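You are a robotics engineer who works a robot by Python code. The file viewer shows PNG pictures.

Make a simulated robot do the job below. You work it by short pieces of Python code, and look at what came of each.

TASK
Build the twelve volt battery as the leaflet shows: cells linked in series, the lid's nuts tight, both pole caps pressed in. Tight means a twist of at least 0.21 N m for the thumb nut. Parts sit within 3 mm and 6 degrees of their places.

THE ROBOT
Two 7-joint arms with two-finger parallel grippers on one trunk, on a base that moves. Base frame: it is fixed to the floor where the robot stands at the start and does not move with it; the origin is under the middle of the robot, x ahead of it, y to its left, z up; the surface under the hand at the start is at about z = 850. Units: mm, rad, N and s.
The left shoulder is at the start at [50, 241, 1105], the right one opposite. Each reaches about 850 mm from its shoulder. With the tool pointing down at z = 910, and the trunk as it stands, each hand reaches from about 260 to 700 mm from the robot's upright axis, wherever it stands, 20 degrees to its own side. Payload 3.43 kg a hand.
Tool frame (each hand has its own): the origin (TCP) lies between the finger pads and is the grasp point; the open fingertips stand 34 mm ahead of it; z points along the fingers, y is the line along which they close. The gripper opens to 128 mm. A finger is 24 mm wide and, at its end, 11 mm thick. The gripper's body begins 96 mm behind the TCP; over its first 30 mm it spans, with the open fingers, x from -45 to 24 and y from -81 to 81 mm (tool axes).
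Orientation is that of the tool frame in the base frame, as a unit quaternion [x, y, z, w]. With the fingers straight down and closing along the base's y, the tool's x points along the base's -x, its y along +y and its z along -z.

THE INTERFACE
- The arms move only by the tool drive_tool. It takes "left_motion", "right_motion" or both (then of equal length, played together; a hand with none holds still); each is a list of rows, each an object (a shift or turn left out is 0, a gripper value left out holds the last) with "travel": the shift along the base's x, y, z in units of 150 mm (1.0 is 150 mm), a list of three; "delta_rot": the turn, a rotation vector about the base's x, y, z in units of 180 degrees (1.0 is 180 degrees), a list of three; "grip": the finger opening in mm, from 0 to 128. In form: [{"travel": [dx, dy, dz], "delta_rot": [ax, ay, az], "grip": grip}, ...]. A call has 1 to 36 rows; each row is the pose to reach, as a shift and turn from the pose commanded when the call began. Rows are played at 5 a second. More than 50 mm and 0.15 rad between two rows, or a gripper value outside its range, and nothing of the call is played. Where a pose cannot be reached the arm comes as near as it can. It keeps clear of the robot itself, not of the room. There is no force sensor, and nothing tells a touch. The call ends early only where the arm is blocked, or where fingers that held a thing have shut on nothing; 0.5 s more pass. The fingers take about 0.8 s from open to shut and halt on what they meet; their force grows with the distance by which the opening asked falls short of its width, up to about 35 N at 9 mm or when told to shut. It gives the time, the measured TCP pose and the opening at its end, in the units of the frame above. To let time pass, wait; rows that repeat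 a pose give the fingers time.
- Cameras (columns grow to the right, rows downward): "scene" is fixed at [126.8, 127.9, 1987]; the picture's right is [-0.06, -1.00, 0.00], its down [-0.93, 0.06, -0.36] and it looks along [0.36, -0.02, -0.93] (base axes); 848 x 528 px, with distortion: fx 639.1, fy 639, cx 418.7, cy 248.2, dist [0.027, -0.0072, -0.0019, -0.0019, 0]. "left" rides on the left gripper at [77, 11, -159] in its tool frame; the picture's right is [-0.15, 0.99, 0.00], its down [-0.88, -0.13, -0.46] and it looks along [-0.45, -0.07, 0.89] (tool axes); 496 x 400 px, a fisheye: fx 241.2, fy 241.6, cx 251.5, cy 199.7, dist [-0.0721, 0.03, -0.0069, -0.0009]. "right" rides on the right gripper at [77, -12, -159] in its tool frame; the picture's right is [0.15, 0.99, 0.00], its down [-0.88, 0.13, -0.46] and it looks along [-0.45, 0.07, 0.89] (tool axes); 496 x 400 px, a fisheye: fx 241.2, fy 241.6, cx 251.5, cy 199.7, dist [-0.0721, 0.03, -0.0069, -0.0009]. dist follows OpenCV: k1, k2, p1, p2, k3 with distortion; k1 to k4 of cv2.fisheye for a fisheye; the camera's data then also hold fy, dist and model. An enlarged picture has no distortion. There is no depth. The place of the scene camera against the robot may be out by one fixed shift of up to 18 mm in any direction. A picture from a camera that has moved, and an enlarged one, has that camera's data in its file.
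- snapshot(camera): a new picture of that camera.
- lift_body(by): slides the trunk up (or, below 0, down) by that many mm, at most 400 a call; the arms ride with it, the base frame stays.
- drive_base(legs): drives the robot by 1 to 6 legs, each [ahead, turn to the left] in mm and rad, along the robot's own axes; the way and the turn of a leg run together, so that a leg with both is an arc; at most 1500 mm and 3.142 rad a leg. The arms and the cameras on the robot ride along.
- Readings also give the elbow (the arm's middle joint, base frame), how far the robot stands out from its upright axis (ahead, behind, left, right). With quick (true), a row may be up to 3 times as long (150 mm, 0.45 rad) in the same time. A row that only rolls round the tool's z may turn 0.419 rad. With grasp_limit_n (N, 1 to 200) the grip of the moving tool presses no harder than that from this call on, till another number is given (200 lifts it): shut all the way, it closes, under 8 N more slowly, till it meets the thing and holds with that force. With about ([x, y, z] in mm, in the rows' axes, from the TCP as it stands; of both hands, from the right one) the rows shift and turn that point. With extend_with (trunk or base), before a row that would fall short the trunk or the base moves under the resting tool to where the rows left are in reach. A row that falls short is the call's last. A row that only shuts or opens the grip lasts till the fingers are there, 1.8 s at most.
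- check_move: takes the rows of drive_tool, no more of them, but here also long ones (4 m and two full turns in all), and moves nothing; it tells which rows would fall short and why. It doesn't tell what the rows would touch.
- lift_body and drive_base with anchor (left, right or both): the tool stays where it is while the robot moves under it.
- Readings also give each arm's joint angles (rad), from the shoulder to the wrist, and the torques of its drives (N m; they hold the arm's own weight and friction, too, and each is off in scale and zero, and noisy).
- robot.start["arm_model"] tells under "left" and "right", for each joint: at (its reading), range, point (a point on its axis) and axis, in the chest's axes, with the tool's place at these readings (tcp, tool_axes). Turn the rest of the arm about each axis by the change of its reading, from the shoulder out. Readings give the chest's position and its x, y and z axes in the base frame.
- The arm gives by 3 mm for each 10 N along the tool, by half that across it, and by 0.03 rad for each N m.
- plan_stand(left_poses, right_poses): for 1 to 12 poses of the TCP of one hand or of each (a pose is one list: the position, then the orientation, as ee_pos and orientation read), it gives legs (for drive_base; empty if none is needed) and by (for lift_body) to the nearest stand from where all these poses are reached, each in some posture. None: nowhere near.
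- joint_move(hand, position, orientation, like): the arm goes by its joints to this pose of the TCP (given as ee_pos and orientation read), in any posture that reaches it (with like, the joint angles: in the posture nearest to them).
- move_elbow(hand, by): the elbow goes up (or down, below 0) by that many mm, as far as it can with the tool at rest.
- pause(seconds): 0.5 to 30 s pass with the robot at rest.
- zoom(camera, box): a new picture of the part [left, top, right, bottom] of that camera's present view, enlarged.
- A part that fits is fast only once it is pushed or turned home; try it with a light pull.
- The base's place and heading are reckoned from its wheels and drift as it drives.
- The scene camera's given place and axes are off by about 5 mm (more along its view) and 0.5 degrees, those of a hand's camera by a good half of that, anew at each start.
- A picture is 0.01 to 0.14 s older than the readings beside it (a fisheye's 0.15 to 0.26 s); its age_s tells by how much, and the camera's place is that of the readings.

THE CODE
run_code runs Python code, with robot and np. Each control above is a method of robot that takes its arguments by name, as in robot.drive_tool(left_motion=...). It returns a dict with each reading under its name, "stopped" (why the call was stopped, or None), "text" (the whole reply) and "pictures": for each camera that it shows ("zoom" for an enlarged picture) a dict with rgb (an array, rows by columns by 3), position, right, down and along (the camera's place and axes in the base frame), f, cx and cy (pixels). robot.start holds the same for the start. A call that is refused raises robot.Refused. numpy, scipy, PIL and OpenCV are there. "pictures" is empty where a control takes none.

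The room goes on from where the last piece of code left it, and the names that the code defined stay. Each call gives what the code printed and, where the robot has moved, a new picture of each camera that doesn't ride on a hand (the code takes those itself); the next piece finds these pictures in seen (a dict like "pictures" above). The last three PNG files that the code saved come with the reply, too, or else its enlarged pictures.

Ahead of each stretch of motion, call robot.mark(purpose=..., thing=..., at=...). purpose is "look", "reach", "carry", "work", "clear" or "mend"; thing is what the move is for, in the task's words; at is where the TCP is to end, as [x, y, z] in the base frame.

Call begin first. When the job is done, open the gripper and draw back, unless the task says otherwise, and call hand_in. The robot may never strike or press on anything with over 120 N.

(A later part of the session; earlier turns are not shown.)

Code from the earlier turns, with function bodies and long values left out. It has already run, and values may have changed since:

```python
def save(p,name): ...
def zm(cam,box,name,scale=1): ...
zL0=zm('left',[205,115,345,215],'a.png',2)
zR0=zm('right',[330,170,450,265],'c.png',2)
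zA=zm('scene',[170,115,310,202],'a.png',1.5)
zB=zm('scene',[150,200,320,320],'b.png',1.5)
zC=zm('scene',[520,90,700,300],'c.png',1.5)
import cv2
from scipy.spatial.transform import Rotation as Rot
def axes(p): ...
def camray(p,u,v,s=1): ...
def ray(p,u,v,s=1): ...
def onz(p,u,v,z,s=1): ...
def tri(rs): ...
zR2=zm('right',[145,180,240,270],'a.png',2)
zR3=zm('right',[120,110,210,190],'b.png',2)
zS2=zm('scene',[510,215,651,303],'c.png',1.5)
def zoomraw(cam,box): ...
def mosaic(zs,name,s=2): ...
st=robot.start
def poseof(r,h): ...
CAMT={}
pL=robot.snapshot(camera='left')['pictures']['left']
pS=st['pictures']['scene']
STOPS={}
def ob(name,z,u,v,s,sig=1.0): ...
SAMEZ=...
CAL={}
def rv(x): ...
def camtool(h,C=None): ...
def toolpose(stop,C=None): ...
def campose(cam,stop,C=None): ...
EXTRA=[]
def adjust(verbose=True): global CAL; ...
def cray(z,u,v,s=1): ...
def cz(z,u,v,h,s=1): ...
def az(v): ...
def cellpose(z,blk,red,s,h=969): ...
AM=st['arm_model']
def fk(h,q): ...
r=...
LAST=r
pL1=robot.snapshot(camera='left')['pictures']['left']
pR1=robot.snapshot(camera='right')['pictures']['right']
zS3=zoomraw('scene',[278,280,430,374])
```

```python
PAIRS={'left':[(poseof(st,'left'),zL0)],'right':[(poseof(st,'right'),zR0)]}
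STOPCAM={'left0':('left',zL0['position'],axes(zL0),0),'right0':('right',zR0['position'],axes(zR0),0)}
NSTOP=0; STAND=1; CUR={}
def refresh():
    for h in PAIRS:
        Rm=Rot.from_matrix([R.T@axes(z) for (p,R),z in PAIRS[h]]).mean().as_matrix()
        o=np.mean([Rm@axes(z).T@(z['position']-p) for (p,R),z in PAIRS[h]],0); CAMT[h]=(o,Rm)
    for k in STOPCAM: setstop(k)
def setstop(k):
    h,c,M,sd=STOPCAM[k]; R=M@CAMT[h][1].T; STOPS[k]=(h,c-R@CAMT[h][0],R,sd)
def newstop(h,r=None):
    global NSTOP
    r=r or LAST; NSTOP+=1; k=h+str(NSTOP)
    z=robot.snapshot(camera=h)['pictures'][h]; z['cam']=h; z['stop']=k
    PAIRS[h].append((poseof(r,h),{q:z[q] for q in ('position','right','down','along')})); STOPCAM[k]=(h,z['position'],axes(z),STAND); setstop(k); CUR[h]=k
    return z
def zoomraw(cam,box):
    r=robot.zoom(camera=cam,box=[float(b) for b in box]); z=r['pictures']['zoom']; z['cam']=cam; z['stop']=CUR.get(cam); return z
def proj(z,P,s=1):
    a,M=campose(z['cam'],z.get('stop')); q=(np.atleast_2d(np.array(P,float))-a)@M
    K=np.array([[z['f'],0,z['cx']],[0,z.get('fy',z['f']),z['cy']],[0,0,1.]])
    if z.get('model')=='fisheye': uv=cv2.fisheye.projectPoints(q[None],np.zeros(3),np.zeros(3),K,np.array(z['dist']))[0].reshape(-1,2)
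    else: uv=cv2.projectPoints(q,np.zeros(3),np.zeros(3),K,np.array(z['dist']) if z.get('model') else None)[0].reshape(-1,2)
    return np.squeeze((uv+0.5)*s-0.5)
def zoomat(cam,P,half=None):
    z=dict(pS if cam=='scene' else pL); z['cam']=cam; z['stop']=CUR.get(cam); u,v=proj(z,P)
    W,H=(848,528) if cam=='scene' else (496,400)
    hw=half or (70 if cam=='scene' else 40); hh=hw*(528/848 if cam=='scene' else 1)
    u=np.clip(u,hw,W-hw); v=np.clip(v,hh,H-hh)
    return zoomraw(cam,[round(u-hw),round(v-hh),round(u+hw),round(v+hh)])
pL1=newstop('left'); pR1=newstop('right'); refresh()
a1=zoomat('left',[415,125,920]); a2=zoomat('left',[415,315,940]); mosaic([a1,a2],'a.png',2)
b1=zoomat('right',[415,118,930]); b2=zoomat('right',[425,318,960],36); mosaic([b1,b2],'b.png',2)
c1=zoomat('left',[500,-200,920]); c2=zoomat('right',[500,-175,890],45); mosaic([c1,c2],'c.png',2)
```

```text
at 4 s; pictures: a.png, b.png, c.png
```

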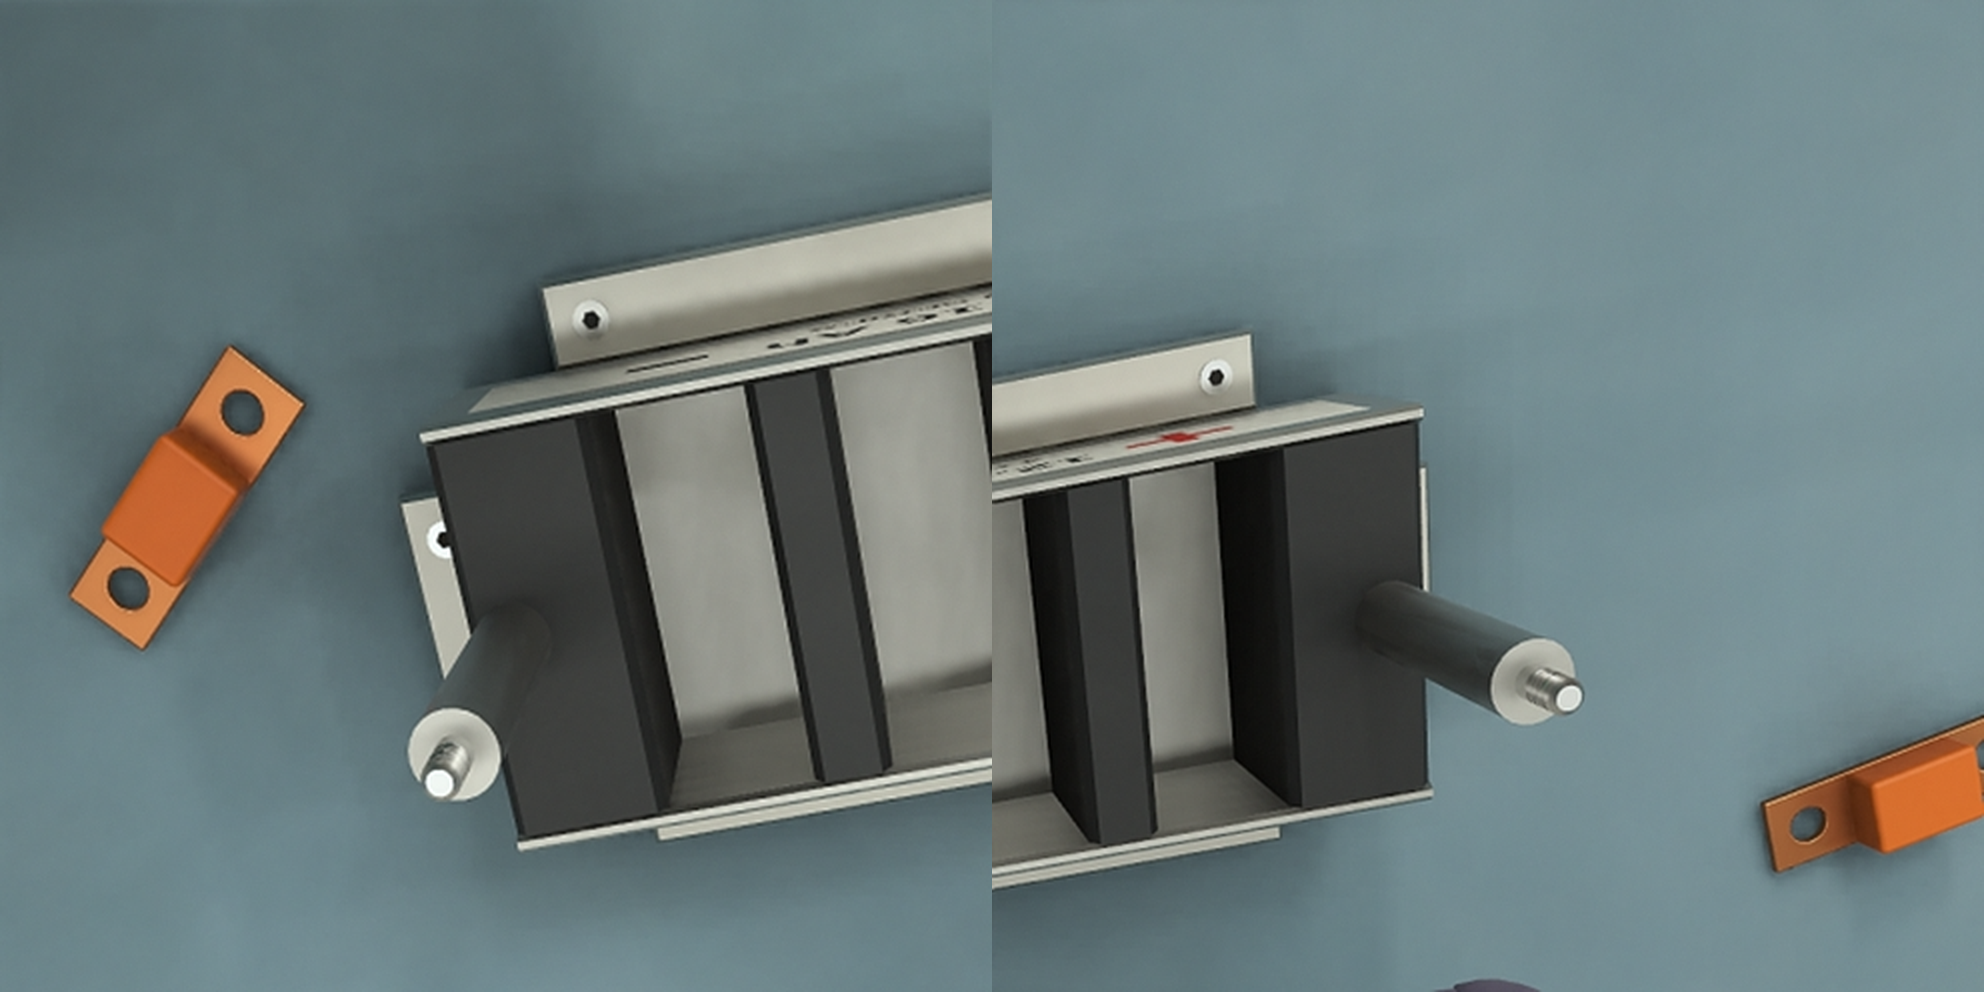

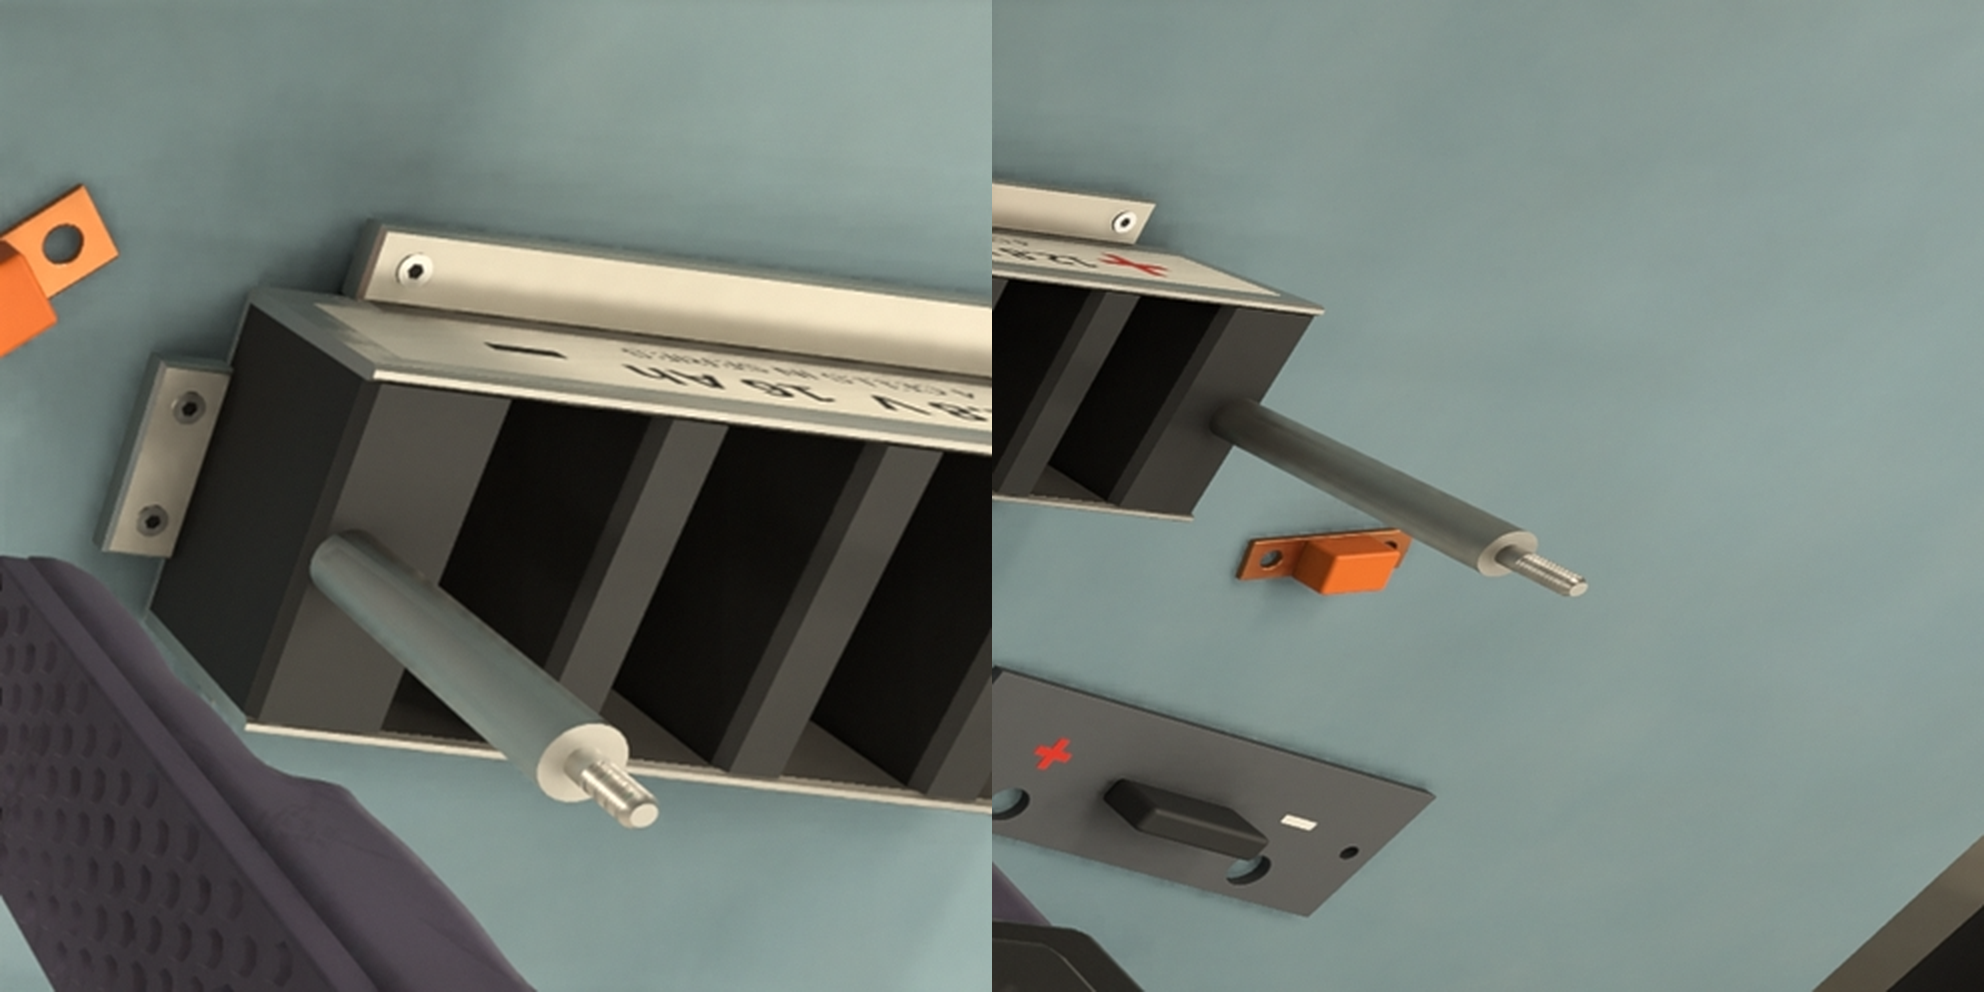

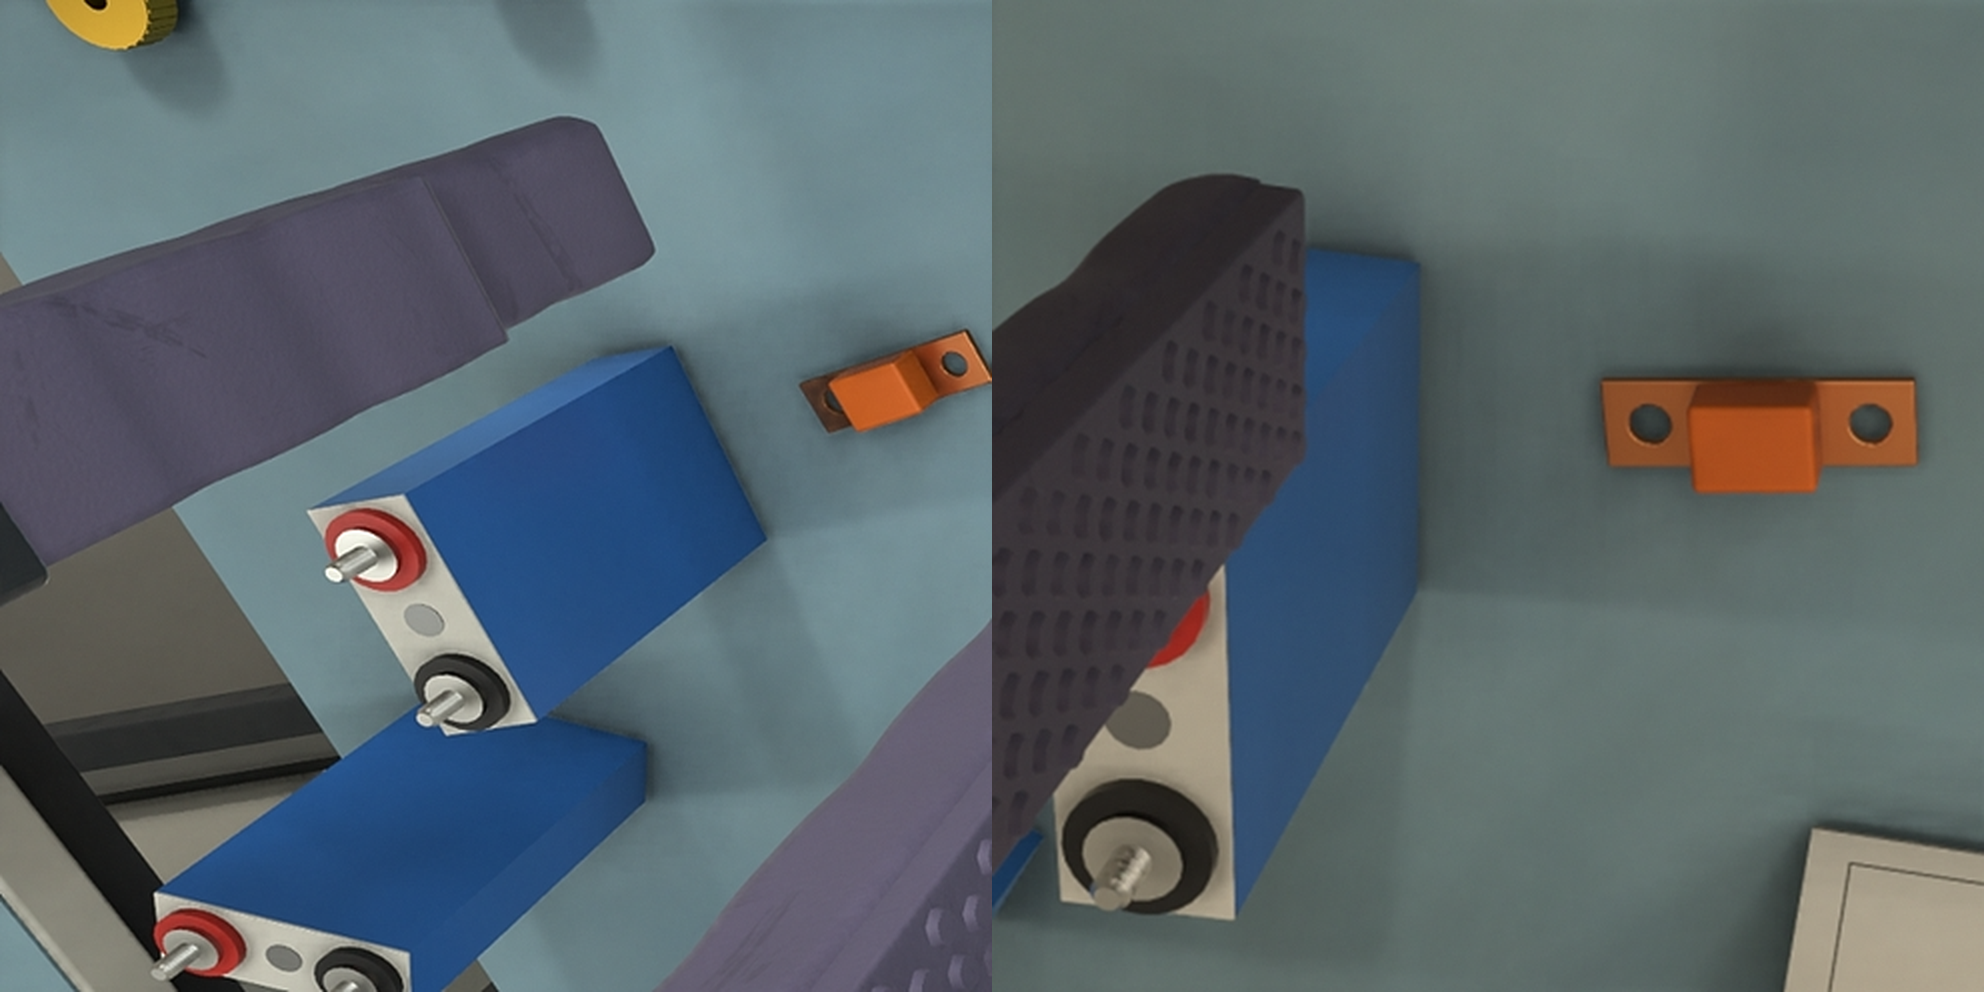

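```python
def obs(z,s,off=0,sig=1.5,**kw):
    for n,(u,v) in kw.items(): ob(n.replace('_p','+').replace('_m','-'),z,u-off,v,s,sig)
obs(zS3,2,scr_p=(378,847.5),scr_m=(1374,753),tip_p=(50,305.5),tip_m=(1472.5,179),sh_p=(75,340),sh_m=(1473.5,212),s3=(1588,520),s4=(1573,363.5),cF_p=(134,741),cF_m=(1552,605),cB_p=(122,254),cB_m=(1506,129))
obs(a1,2,scr_m=(591,319.5),tip_m=(439,783),sh_m=(454.5,755),cF_m=(420,434),cB_m=(519,850),k2a=(230,347),k2b=(306,404),k2c=(143,650),k2d=(69,596))
obs(a2,2,992,scr_p=(1216.5,377),tip_p=(1569,697),sh_p=(1532.5,682),cF_p=(1423,408),cB_p=(1433,797),k1g=(1807,823))
obs(b1,2,scr_m=(415,271),s3=(189,408),s4=(153,521),tip_m=(644,814),sh_m=(583,763),cF_m=(373,372),cB_m=(245,729),k2a=(84,185),k2b=(119,254))
obs(b2,2,992,scr_p=(1124.5,222),tip_p=(1578,590),sh_p=(1508,554),cF_p=(1324,311),cB_p=(1194,520),lid4=(1435,796),lidh_m=(1349,852),k1g=(1271,559))
obs(zB,1.5,k1g=(641,638))
obs(zL0,2,tip_m=(166,750),sh_m=(171.5,721)); obs(zR0,2,tip_p=(808,721),sh_p=(761,686))
obs(c1,2,Bt1=(307,511),Bt2=(404,494),Bt3=(536,721),Bt4=(446,736),Bb2=(672,347),Bb3=(766,539),Bsr=(334,574),Bsb=(425,719),Ct1=(155,893),Ct2=(409,952),k3b=(967,332))
obs(c2,2,992,Bt3=(1234,919),Bt4=(1061,899),Bsb=(1109,897),Bb2=(1420,263),k3a=(1603,380),k3b=(1915,379),k3c=(1917,464),k3d=(1609,466))
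obs(zS2,1.5,Bt3=(747,129),Bt4=(884,118),Bsr=(896,372),Bsb=(852,154)); obs(zR2,2,Bsr=(211,711))
obs(zC,1.5,Ct1=(857,428),Ct2=(712,374))
SAMEZ+=[['Bt1','Bt2','Bt3','Bt4','Ct1','Ct2'],['Bb2','Bb3'],['tip+','tip-'],['sh+','sh-'],['Bsr','Bsb']]; SAMEZ[0].append('k1g'); SAMEZ[2]+=['s3','s4']; SAMEZ[3]+=['cB+','cB-']
VERT=[('tip+','sh+'),('tip-','sh-'),('Bt2','Bb2'),('Bt3','Bb3')]
EXTRA.append(lambda C: np.concatenate([(C['P'+a]-C['P'+b])[:2]/0.1 for a,b in VERT]))
REFSTAND=1; SIGSTOP=np.array([.3,.3,.3,1,1,1.])
import time; t=time.time(); adjust(); print(time.time()-t)
```

```text
cost 45.406065397690526 372 167
camscene [14.75  3.92 -3.83 -2.57  8.82  5.04] +- [1.76 1.75 2.18 1.74 1.59 1.2 ]
camleft [-0.48 -1.12  0.65  0.87 -3.15  7.53] +- [0.74 0.86 1.51 1.69 1.56 1.17]
camright [-1.55 -1.43  2.51 -1.56 -0.25  0.23] +- [0.74 0.82 1.5  1.79 1.27 1.09]
fing [ 0.82  1.81 -0.5  -0.14  0.05] +- [0.88 1.02 0.98 0.13 0.3 ]
stopleft0 [ 0.14 -0.13 -0.09 -0.2  -0.5   0.37] +- [0.29 0.29 0.28 0.87 0.92 0.89]
stand0 [ 1.76  1.01 -0.38 -0.05  0.44 -0.76] +- [0.48 0.66 0.5  0.79 0.87 1.16]
stopright0 [-0.14  0.14  0.06  0.26  0.66  0.09] +- [0.29 0.29 0.28 0.84 0.96 0.87]
stopleft1 [-0.21  0.1   0.28  0.08  0.62 -0.5 ] +- [0.29 0.28 0.31 0.85 0.93 0.89]
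stopright2 [ 0.2  -0.1  -0.24 -0.23 -0.76  0.03] +- [0.29 0.28 0.3  0.83 0.97 0.85]
PBb2 [ 470.55 -204.39  852.27] +- [0.9  0.94 1.83]
PBb3 [ 540.33 -203.72  852.22] +- [0.96 0.96 1.83]
PBsb [ 527.64 -217.22  985.95] +- [0.94 0.97 1.65]
PBsr [ 483.54 -217.77  985.92] +- [0.91 0.97 1.65]
PBt1 [ 470.97 -231.28  969.94] +- [0.9  0.97 1.65]
PBt2 [ 470.54 -204.37  969.84] +- [0.9  0.94 1.64]
PBt3 [ 540.35 -203.72  969.94] +- [0.96 0.96 1.65]
PBt4 [ 540.81 -230.69  969.91] +- [0.96 0.99 1.65]
PCt1 [ 578.44 -343.47  969.89] +- [1.1  1.2  1.65]
PCt2 [ 610.41 -281.21  969.88] +- [1.12 1.16 1.65]
PcB+ [464.31 327.23 909.8 ] +- [0.92 1.12 1.56]
PcB- [469.48 111.16 909.78] +- [0.84 0.92 1.56]
PcF+ [388.1  325.43 909.75] +- [0.91 1.1  1.56]
PcF- [393.46 109.3  909.72] +- [0.82 0.9  1.56]
Pk1g [498.91 433.02 852.9 ] +- [1.07 1.41 1.63]
Pk1h [488.72 475.22 852.93] +- [1.13 1.47 1.63]
Pk2a [377.42  66.67 852.89] +- [0.85 0.9  1.62]
Pk2b [390.01  78.62 852.89] +- [0.86 0.91 1.62]
Pk2c [431.28  34.1  852.97] +- [0.87 0.9  1.62]
Pk2d [418.48  22.27 852.96] +- [0.86 0.9  1.62]
Pk3a [ 488.91 -168.82  852.91] +- [0.93 0.95 1.63]
Pk3b [ 480.08 -108.92  852.89] +- [0.91 0.92 1.63]
Pk3c [ 497.56 -106.51  852.92] +- [0.92 0.92 1.63]
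Pk3d [ 506.58 -166.75  852.92] +- [0.95 0.95 1.63]
Plid1 [564.43 352.85 854.01] +- [1.13 1.28 1.82]
Plid2 [639.08 341.5  854.02] +- [1.23 1.31 1.82]
Plid4 [599.94 574.25 854.  ] +- [1.28 1.75 1.82]
Plidh+ [604.05 359.3  854.01] +- [1.18 1.31 1.82]
Plidh- [635.63 557.18 854.03] +- [1.31 1.73 1.82]
Pnut1 [335.05 -41.44 866.37] +- [0.87 0.89 1.77]
Ps3 [418.54 101.44 858.94] +- [0.87 0.93 1.61]
Ps4 [444.57 102.05 858.96] +- [0.88 0.94 1.61]
Pscr+ [379.33 296.2  858.93] +- [0.93 1.09 1.61]
Pscr- [383.19 138.12 858.95] +- [0.87 0.94 1.61]
Psh+ [426.44 318.33 995.42] +- [0.83 1.04 1.5 ]
Psh- [431.23 118.32 995.44] +- [0.75 0.87 1.5 ]
Ptip+ [ 426.45  318.35 1012.44] +- [0.83 1.04 1.5 ]
Ptip- [ 431.21  118.32 1012.46] +- [0.75 0.87 1.49]
big cF+ scene None [-0.12 -2.7 ]
fing res [ 0.06 -0.38  0.75 -0.38 -0.87  0.06  0.1   0.74 -0.16  0.31 -0.49 -0.55  0.38  0.11  0.11  0.18]
2.332810878753662
at 4 s; pictures: none, as the robot has not moved
```

```python
R0=np.diag([-1.,1,-1])
def Rd(a,lean=0,roll=0): return rv([0,0,np.radians(a-180)])@R0@rv([0,np.radians(lean),0])@rv([np.radians(roll),0,0])
def angs(R,near=180):
    a,l,r=Rot.from_matrix(R@R0.T).as_euler('ZYX',degrees=True); a+=180; a+=360*round((near-a)/360); return np.array([a,l,-r])
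AZ={'left':180,'right':180}; GRIP={'left':128,'right':128}
def meas(h):
    _,p,R,_=STOPS[CUR[h]]; return np.r_[p,angs(R,AZ[h])]
CMD={h:meas(h) for h in AZ}
def dense(W,blend):
    W=[np.array(w,float) for w in W]; out=[W[0]]
    for i in range(1,len(W)-1):
        a,b,c=W[i-1],W[i],W[i+1]; bl=blend[i-1] if hasattr(blend,'__len__') else blend
        fa=min(0.5 if i>1 else 0.9,bl/max(np.linalg.norm((b-a)[:3]),1e-6)); fc=min(0.5 if i<len(W)-2 else 0.9,bl/max(np.linalg.norm((c-b)[:3]),1e-6))
        p=b+(a-b)*fa; q=b+(c-b)*fc; o=out[-1]
        out+=[o+(p-o)*t for t in np.linspace(0,1,40)[1:]]
        out+=[(1-t)**2*p+2*t*(1-t)*b+t*t*q for t in np.linspace(0,1,40)[1:]]
    o=out[-1]; out+=[o+(W[-1]-o)*t for t in np.linspace(0,1,40)[1:]]
    return np.array(out)
def plan(h,W,grip=None,v=40,w=0.14,blend=50,n=None,frm='meas',gspan=(0,0.7)):
    s0=meas(h) if isinstance(frm,str) and frm=='meas' else (CMD[h].copy() if isinstance(frm,str) else np.array(frm,float))
    W=[s0]+[np.r_[x,np.zeros(6-len(x))] for x in W]; D=dense(W,blend); d=np.diff(D,axis=0)
    RR=Rot.from_matrix([Rd(*x[3:]) for x in D]); da=(RR[1:]*RR[:-1].inv()).magnitude()
    L=np.r_[0,np.cumsum(np.maximum(np.linalg.norm(d[:,:3],axis=1)/v,da/w)+1e-9)]
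    N=max(n or 0,int(np.ceil(L[-1]+1.4)))
    wt=np.array([min(1,0.45*(i+1),0.42*(N-i)) for i in range(N)]); S=np.cumsum(wt)/wt.sum()*L[-1]
    X=np.array([np.interp(S,L,D[:,k]) for k in range(6)]).T; Rs=Rd(*s0[3:]); rows=[]
    for i,x in enumerate(X):
        row={'travel':((x[:3]-s0[:3])/150).tolist(),'delta_rot':(Rot.from_matrix(Rd(*x[3:])@Rs.T).as_rotvec()/np.pi).tolist()}
        if grip is not None and (i+1)/N>gspan[0]: row['grip']=float(grip)
        rows.append(row)
    return rows
def advance(h,row):
    c=CMD[h]; R=rv(np.array(row.get('delta_rot',[0,0,0]))*np.pi)@Rd(*c[3:]); return c[:3]+150*np.array(row.get('travel',[0,0,0])),R
SNAP={}; LOG=[]
def go(left=None,right=None,**kw):
    global LAST
    M={h:list(m) for h,m in (('left',left),('right',right)) if m}
    n=max(len(m) for m in M.values())
    for m in M.values(): m+=[m[-1]]*(n-len(m))
    r=robot.drive_tool(**{h+'_motion':m for h,m in M.items()},**kw); LAST=r
    if r['stopped']: print('STOPPED',r['text'])
    else:
        ex=[l for l in r['text'].split('\n') if l.split(':')[0] not in st]
        if ex: print(ex)
    for h,m in M.items():
        a=CMD[h][3]
        for row in m:
            p,R=advance(h,row); an=angs(R,a); a=an[0]
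            if 'grip' in row: GRIP[h]=row['grip']
        CMD[h]=np.r_[p,an]; AZ[h]=a
    for h in ('left','right'):
        SNAP[h]=newstop(h,r)
        if h in M: print(h,'t',r['clock'],'meas',meas(h),'cmd',CMD[h],'w',r[h+'_gripper_width'],'\n   q',r[h+'_joint angles'],'tau',r[h+'_joint torques'],'chest z',r['chest position'][2])
    LOG.append({k:v for k,v in r.items() if k!='pictures'})
    return r
def chk(left=None,right=None):
    M={h:list(m) for h,m in (('left',left),('right',right)) if m}; n=max(len(m) for m in M.values())
    for m in M.values(): m+=[m[-1]]*(n-len(m))
    print(n,robot.check_move(**{h+'_motion':m for h,m in M.items()})['text'])
def coarse(h,W):
    s0=meas(h); Rs=Rd(*s0[3:]); W=[np.r_[x,np.zeros(6-len(x))] for x in W]
    return [{'travel':((x[:3]-s0[:3])/150).tolist(),'delta_rot':(Rot.from_matrix(Rd(*x[3:])@Rs.T).as_rotvec()/np.pi).tolist()} for x in W]
print(angs(Rd(40,12,3),40),meas('left'),meas('right'))
def cells():
    h=CAL['PBt1'][2]
    return dict(A=cellpose(zA,[(236,344),(319,430)],[(517,131),(601,215)],1.5,h),B=cellpose(zS2,[(747,129),(884,118)],[(813,472),(955,461)],1.5,h),C=cellpose(zC,[(728,328),(712,374)],[(872,381),(857,428)],1.5,h),D=cellpose(zC,[(704,33),(732,75)],[(582,82),(609,125)],1.5,h))
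for k,v in cells().items(): print(k,v[0],np.array(v[1:]))
def casef():
    a,b=CAL['Psh+'],CAL['Psh-']; return (a+b)/2, az(a-b)-90
def tocase(P):
    c,y=casef(); q=rv([0,0,-np.radians(y)])@(P-c); q[2]=P[2]; return q
def C_(x,y,z):
    c,a=casef(); q=c+rv([0,0,np.radians(a)])@[x,y,0]; q[2]=z; return q
print([tocase(cz(zS3,*q,908.5,2)) for q in [(299,255),(508,236),(577,230),(784,211),(853,205),(1058,185),(1127,179),(1333,161)]])
print([tocase(cz(zS3,*q,854,2)) for q in [(368,350),(632,326),(895,302)]])
chk(right=coarse('right',[[505,-217,1040,90.6],[505,-217,966,90.6],[505,-217,1145,90.6],[429,197,1145,91.4],[429,197,969,91.4],[429,197,1070,91.4],[607,-319,1040,-27.4],[607,-319,966,-27.4],[607,-319,1145,-27.4],[430,154,1145,91.4],[430,154,969,91.4],[430,154,1070,91.4],[600,-250,1070,40,5],[772,-285,1040,20,13],[772,-285,966,20,13],[772,-285,1000,20,13],[600,-250,1145,40,13],[427,283,1145,91.4,13],[427,283,969,91.4,13]]),
 left=coarse('left',[[520,470,1160,180],[748,445,1040,40,13],[748,445,966,40,13],[748,445,1000,40,13]]))
```

```text
[40. 12.  3.] [ 425.28  176.71 1219.73  180.01    0.12   -0.05] [ 387.02  -91.4  1130.76  179.99    0.03   -0.  ]
A [748.47 445.46 969.94] [-50.15  69.9   26.6   26.8 ]
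B [ 505.67 -217.38  969.94] [-179.39   69.9    26.7    27.  ]
C [ 606.35 -318.81  969.94] [-117.38   69.8    26.2    26.3 ]
D [ 771.88 -285.37  969.94] [110.12  69.6   26.6   26.6 ]
[array([ 35.77,  80.79, 908.5 ]), array([ 35.77,  48.28, 908.5 ]), array([ 35.72,  37.54, 908.5 ]), array([ 35.75,   5.24, 908.5 ]), array([ 35.71,  -5.54, 908.5 ]), array([ 35.93, -37.63, 908.5 ]), array([ 35.89, -48.45, 908.5 ]), array([ 35.77, -80.78, 908.5 ])]
[array([ 35.13,  78.28, 854.  ]), array([ 35.11,  35.32, 854.  ]), array([ 35.1 ,  -7.61, 854.  ])]
Traceback (most recent call last):
  File "code18", line 77, in <module>
    chk(right=coarse('right',[[505,-217,1040,90.6],[505,-217,966,90.6],[505,-217,1145,90.6],[429,197,1145,91.4],[429,197,969,91.4],[429,197,1070,91.4],[607,-319,1040,-27.4],[607,-319,966,-27.4],[607,-319,1145,-27.4],[430,154,1145,91.4],[430,154,969,91.4],[430,154,1070,91.4],[600,-250,1070,40,5],[772,-285,1040,20,13],[772,-285,966,20,13],[772,-285,1000,20,13],[600,-250,1145,40,13],[427,283,1145,91.4,13],[427,283,969,91.4,13]]),
    ~~~^^^^^^^^^^^^^^^^^^^^^^^^^^^^^^^^^^^^^^^^^^^^^^^^^^^^^^^^^^^^^^^^^^^^^^^^^^^^^^^^^^^^^^^^^^^^^^^^^^^^^^^^^^^^^^^^^^^^^^^^^^^^^^^^^^^^^^^^^^^^^^^^^^^^^^^^^^^^^^^^^^^^^^^^^^^^^^^^^^^^^^^^^^^^^^^^^^^^^^^^^^^^^^^^^^^^^^^^^^^^^^^^^^^^^^^^^^^^^^^^^^^^^^^^^^^^^^^^^^^^^^^^^^^^^^^^^^^^^^^^^^^^^^^^^^^^^^^^^^^^^^^^^^^^^^^^^^^^^^^^^^^^^^^^^^^^^^^^^^^^^^^^^^^^^^^^^^^^^^^^^^^^^^^^^^^^^^^^^^^^^^^^^^^^^^^^^^^^^^^^^^^^^^^^^^^^^^^^^^^^^^^
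  File "code18", line 60, in chk
    print(n,robot.check_move(**{h+'_motion':m for h,m in M.items()})['text'])
            ~~~~~~~~~~~~~~~~^^^^^^^^^^^^^^^^^^^^^^^^^^^^^^^^^^^^^^^^
Refused: row 18 goes too far
at 4 s; pictures: scene
```

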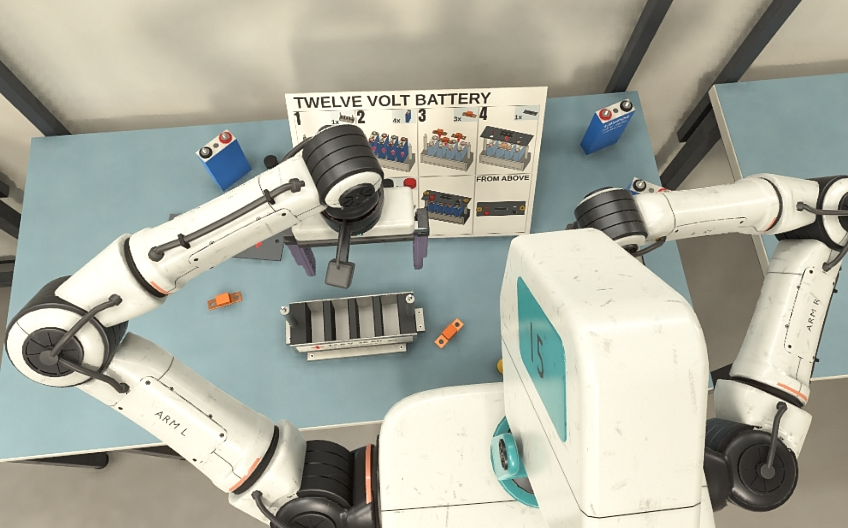

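```python
Lc=coarse('left',[[520,470,1160,180],[748,445,1040,40,13],[748,445,966,40,13],[748,445,1000,40,13]])
chk(right=coarse('right',[[505,-217,1040,90.6],[505,-217,966,90.6],[505,-217,1145,90.6],[429,197,1145,91.4],[429,197,969,91.4],[429,197,1070,91.4],[607,-319,1040,-27.4],[607,-319,966,-27.4],[607,-319,1145,-27.4],[430,154,1145,91.4],[430,154,969,91.4]]),left=Lc)
chk(right=coarse('right',[[600,-250,1070,40,5],[772,-285,1040,20,13],[772,-285,966,20,13],[772,-285,1000,20,13],[600,-250,1145,40,13],[427,283,1145,91.4,13],[427,283,969,91.4,13]]),left=Lc)
```

```text
11 right hand would fall short: row 4, 5, 6, 7, 8, 9, 10 (row 4: the arm would meet the robot's body; short by 40.0 mm and 0.0 rad; no clear posture reaches the last pose from here; it does with the base 100.0 mm ahead and 0.0 to the left; it does with the tool turned by [0.0, 0.262, 0.0] rad about the base axes; with extend_with the robot looks for a place from which the rows are in reach)
7 right hand would fall short: row 6, 7 (row 6: the arm would meet the robot's body; short by 73.0 mm and 0.105 rad; no clear posture reaches the last pose from here; it does with the tool turned by [0.367, 0.367, 0.087] rad about the base axes; with extend_with the robot looks for a place from which the rows are in reach)
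at 4 s; pictures: scene
```

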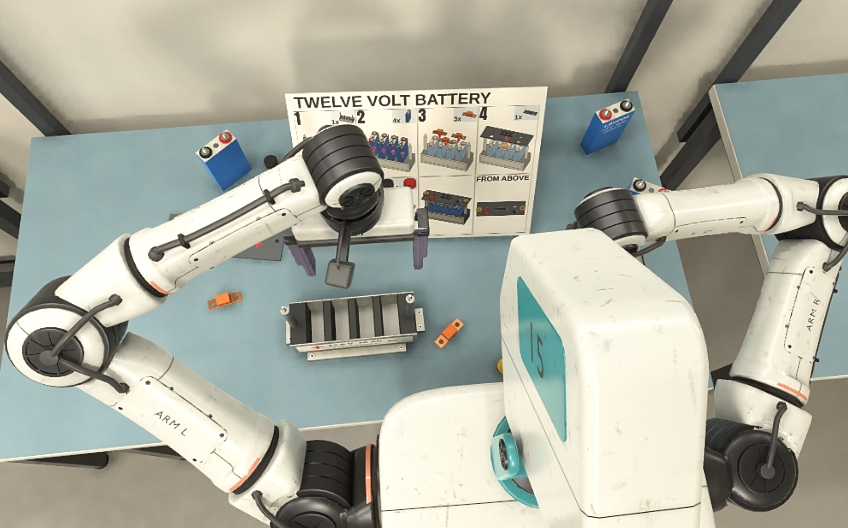

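```python
Lc=coarse('left',[[540,440,1140,159]])
for ln in (15,18):
    chk(right=coarse('right',[[600,-200,1090,100,5],[772,-285,1040,20,ln],[772,-285,966,20,ln],[772,-285,1000,20,ln],[720,-280,1130,30,ln],[500,-100,1145,70,ln],[429,197,1145,91.4,ln],[429,197,969,91.4,ln],[429,197,1070,91.4,ln],[607,-319,1040,-27.4,10],[607,-319,966,-27.4,10],[607,-319,1145,-27.4,10],[430,154,1145,91.4,10],[430,154,969,91.4,10]]),left=Lc)
Rc=coarse('right',[[400,-450,1100,90]])
for ln in (-20,-24):
    chk(left=coarse('left',[[428,240,1070,91,13],[505,-217,1040,90.6,ln],[505,-217,966,90.6,ln],[505,-217,1000,90.6,ln],[480,-100,1145,90.6,ln],[427,283,1145,91.4,ln],[427,283,969,91.4,ln]]),right=Rc)
```

```text
14 right hand would fall short: row 10, 11, 12, 13 (row 10: joint 7 at its end (1 is at the shoulder); short by 205.0 mm and 1.588 rad; no clear posture reaches the last pose from here; it does with the base 100.0 mm ahead and 0.0 to the left; it does with the tool turned by [0.0, 0.262, 0.052] rad about the base axes; with extend_with the robot looks for a place from which the rows are in reach)
14 right hand would fall short: row 10, 11, 12, 13 (row 10: joint 7 at its end (1 is at the shoulder); short by 206.0 mm and 1.588 rad; no clear posture reaches the last pose from here; it does with the base 100.0 mm ahead and 0.0 to the left; it does with the tool turned by [0.0, 0.262, 0.052] rad about the base axes; with extend_with the robot looks for a place from which the rows are in reach)
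7 every row is in reach
7 every row is in reach
at 4 s; pictures: scene
```

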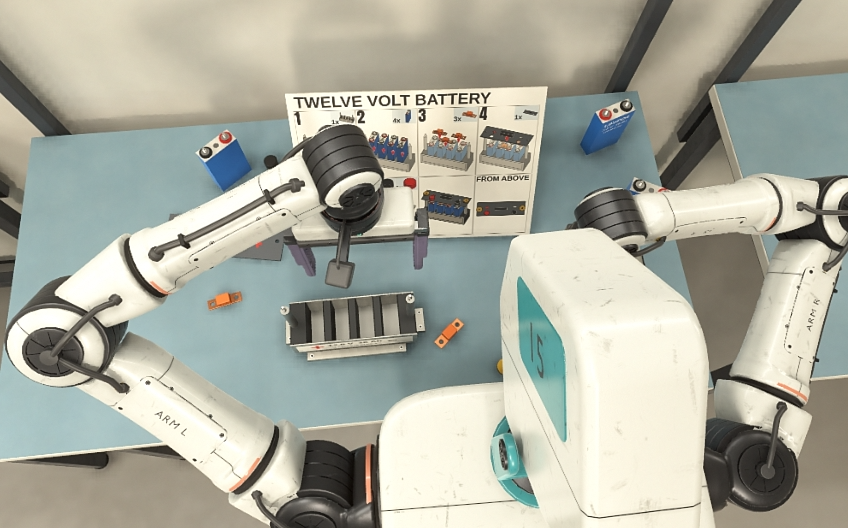

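```python
def unwrap(rows):
    prev=np.zeros(3)
    for r in rows:
        v=np.array(r.get('delta_rot',[0,0,0]),float); n=np.linalg.norm(v)
        if n>1e-6:
            alt=v*(1-2/n)
            if np.linalg.norm(alt-prev)<np.linalg.norm(v-prev): v=alt
        r['delta_rot']=v.tolist(); prev=v
    return rows
_plan=plan; _coarse=coarse
def plan(*a,**k): return unwrap(_plan(*a,**k))
def coarse(*a,**k): return unwrap(_coarse(*a,**k))
def back(P,d):
    P=np.r_[P,np.zeros(6-len(P))]; Q=P.copy(); Q[:3]-=d*Rd(*P[3:])[:,2]; return Q
def up(P,d):
    P=np.r_[P,np.zeros(6-len(P))]; Q=P.copy(); Q[2]+=d; return Q
gD=np.array([771.9,-285.4,966,20.1,15,0]); 
mr=plan('right',[back(gD,115),back(gD,70)],grip=100,v=45); ml=plan('left',[[540,440,1140,159]],n=len(mr))
chk(left=ml,right=mr)
robot.mark(purpose='reach',thing='cell (far right)',at=gD[:3].tolist())
r=go(left=ml,right=mr)
d1=zoomat('right',[772,-285,950],50); mosaic([SNAP['right'],d1],'a.png',2)
```

```text
22 every row is in reach
["left joints allow a turn about the tool's z of: [2.967, -2.967]", "right joints allow a turn about the tool's z of: [2.967, -2.967]"]
left t 8.5 meas [ 540.56  442.31 1142.34  159.08   -0.08    0.14] cmd [ 540.  440. 1140.  159.    0.   -0.] w 127.9 
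   q [2.143, 1.175, -1.806, 1.513, 1.778, -1.874, -0.021] tau [9.75, -6.58, 7.08, -1.48, 0.16, -0.14, -0.02] chest z 1212.0
right t 8.5 meas [ 752.12 -288.73 1033.56   20.25   15.03   -0.06] cmd [ 754.89 -291.63 1033.61   20.1    15.     -0.  ] w 100.2 
   q [1.681, 0.604, -1.616, 0.97, -1.51, 1.374, 0.014] tau [16.7, 0.5, 5.72, 0.03, 0.0, -0.41, 0.08] chest z 1212.0
at 8 s; pictures: scene, a.png
```

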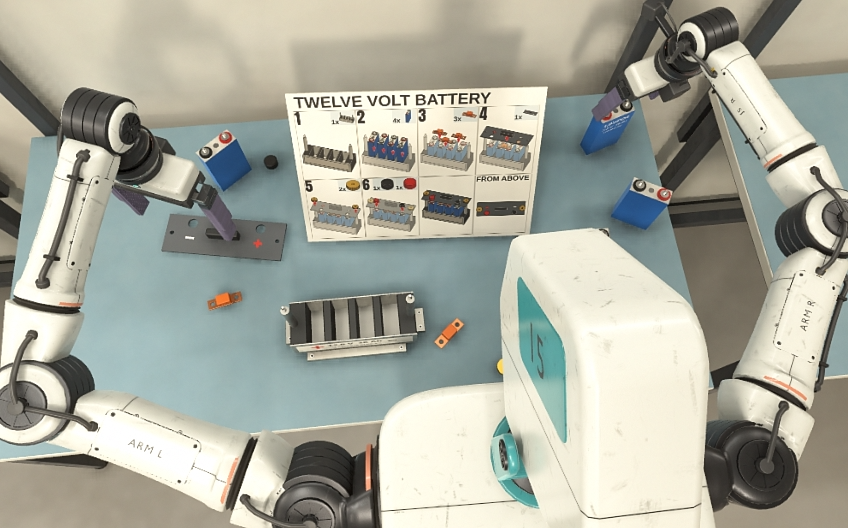

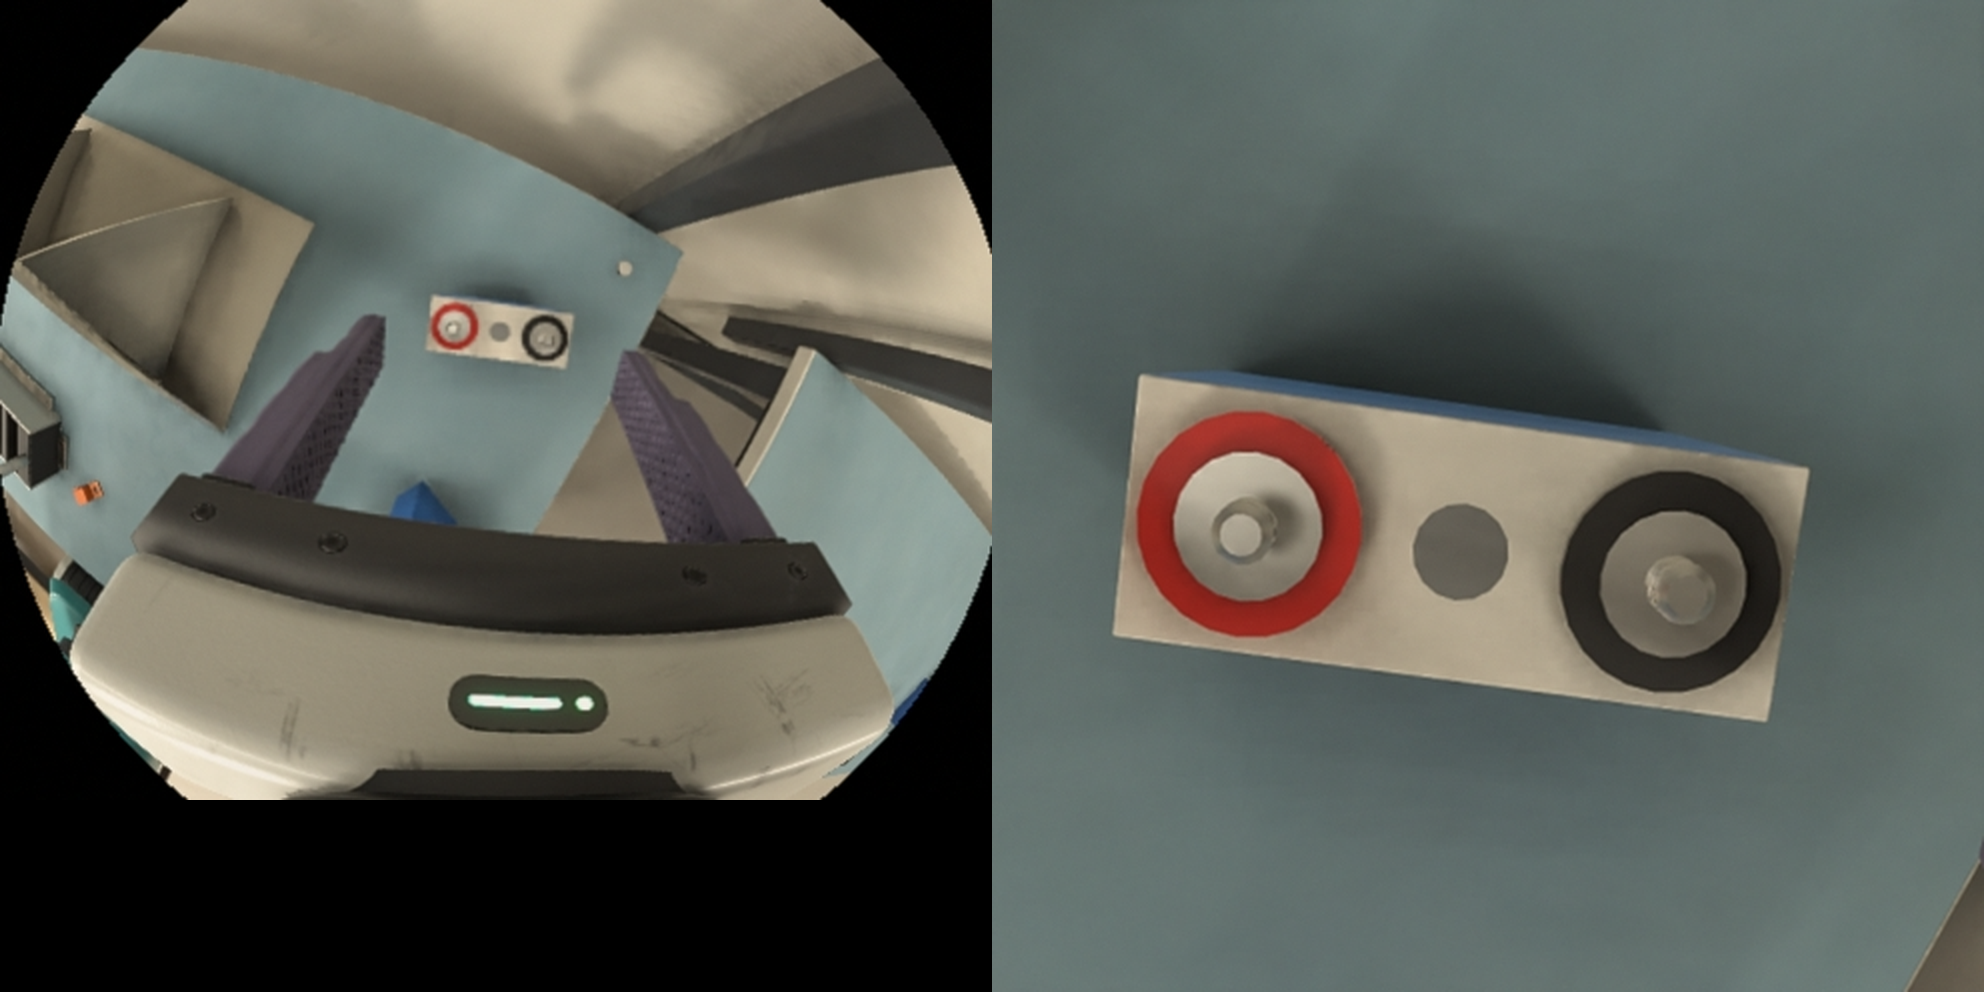

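```python
for h in ('left','right'):
    for (p,R),z in PAIRS[h]: print(h,p,z['position'],CAMT[h][1]@axes(z).T@(z['position']-p),Rot.from_matrix(CAMT[h][1].T@R.T@axes(z)).as_rotvec()*1e3)
    f=fk(h,LAST[h+'_joint angles']); print('fk',f[0]+LAST['chest position'],angs(f[1],AZ[h]))
print(LAST['text'])
print(cellpose(d1,[(1809-992,468),(1767-992,722)],[(1141-992,375),(1113-992,635)],2,969.9))
e1=zoomat('left',[425,300,930]); e2=zoomat('left',[425,130,930]); mosaic([e1,e2],'a.png',2)
e3=zoomat('left',[494,454,853]); e4=zoomat('left',[620,458,853],70); mosaic([e3,e4],'b.png',2)
e5=zoomat('left',[770,400,870],40); mosaic([SNAP['left'],e5],'c.png',2)
```

```text
left [ 328.9  177.1 1221.1] [ 250.8  188.8 1379.8] [  78.39   11.54 -158.57] [-0.29 -0.86 -0.22]
left [ 424.6  176.8 1220.2] [ 347.9  188.  1378. ] [  77.04   11.36 -157.62] [0.29 0.86 0.22]
left [ 540.   439.7 1141.6] [ 472.   481.2 1300.3] [  78.12   14.09 -158.84] [0.24 3.49 0.64]
fk [ 540.61  440.38 1140.74] [159.05  -0.19   0.26]
right [ 290.8  -91.7 1130.5] [ 212.7 -101.4 1289.6] [  78.02   -9.7  -159.14] [-0.53 -0.05 -0.26]
right [ 387.6  -92.  1131.1] [ 308.5 -100.5 1289.6] [  79.18   -8.5  -158.46] [0.53 0.05 0.26]
right [ 756.  -291.1 1034.5] [ 781.5 -268.  1207.3] [  75.64  -12.67 -158.63] [ 1.87 -0.16 -0.5 ]
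fk [ 756.5  -292.   1033.54] [20.19 15.04 -0.04]
clock: 8.5
left_ee_pos: [540.0, 439.7, 1141.6]
left_orientation: [0.182, 0.983, -0.003, 0.0]
left_gripper_width: 127.9
left_joint angles: [2.143, 1.175, -1.806, 1.513, 1.778, -1.874, -0.021]
left_joint torques: [9.75, -6.58, 7.08, -1.48, 0.16, -0.14, -0.02]
left_elbow: [266.4, 520.0, 1284.3]
right_ee_pos: [756.0, -291.1, 1034.5]
right_orientation: [0.976, 0.174, 0.128, -0.022]
right_gripper_width: 100.2
right_joint angles: [1.681, 0.604, -1.616, 0.97, -1.51, 1.374, 0.014]
right_joint torques: [16.7, 0.5, 5.72, 0.03, 0.0, -0.41, 0.08]
right_elbow: [412.4, -402.1, 1240.2]
left joints allow a turn about the tool's z of: [2.967, -2.967]
right joints allow a turn about the tool's z of: [2.967, -2.967]
trunk travel left (down, up): [-384.0, 17.0]
robot x, y, heading: [96.4, -1.5, 0.006]
stands out: [706.0, 280.0, 579.0, 459.0]
chest position: [97.4, -0.6, 1212.0]
chest axes: [[1.0, -0.0001, 0.0], [0.0001, 1.0, 0.0], [0.0, 0.0, 1.0]]
(array([ 768.2 , -282.38,  969.9 ]), np.float64(110.43), np.float64(69.9), np.float64(27.0), np.float64(26.9))
at 8 s; pictures: a.png, b.png, c.png
```

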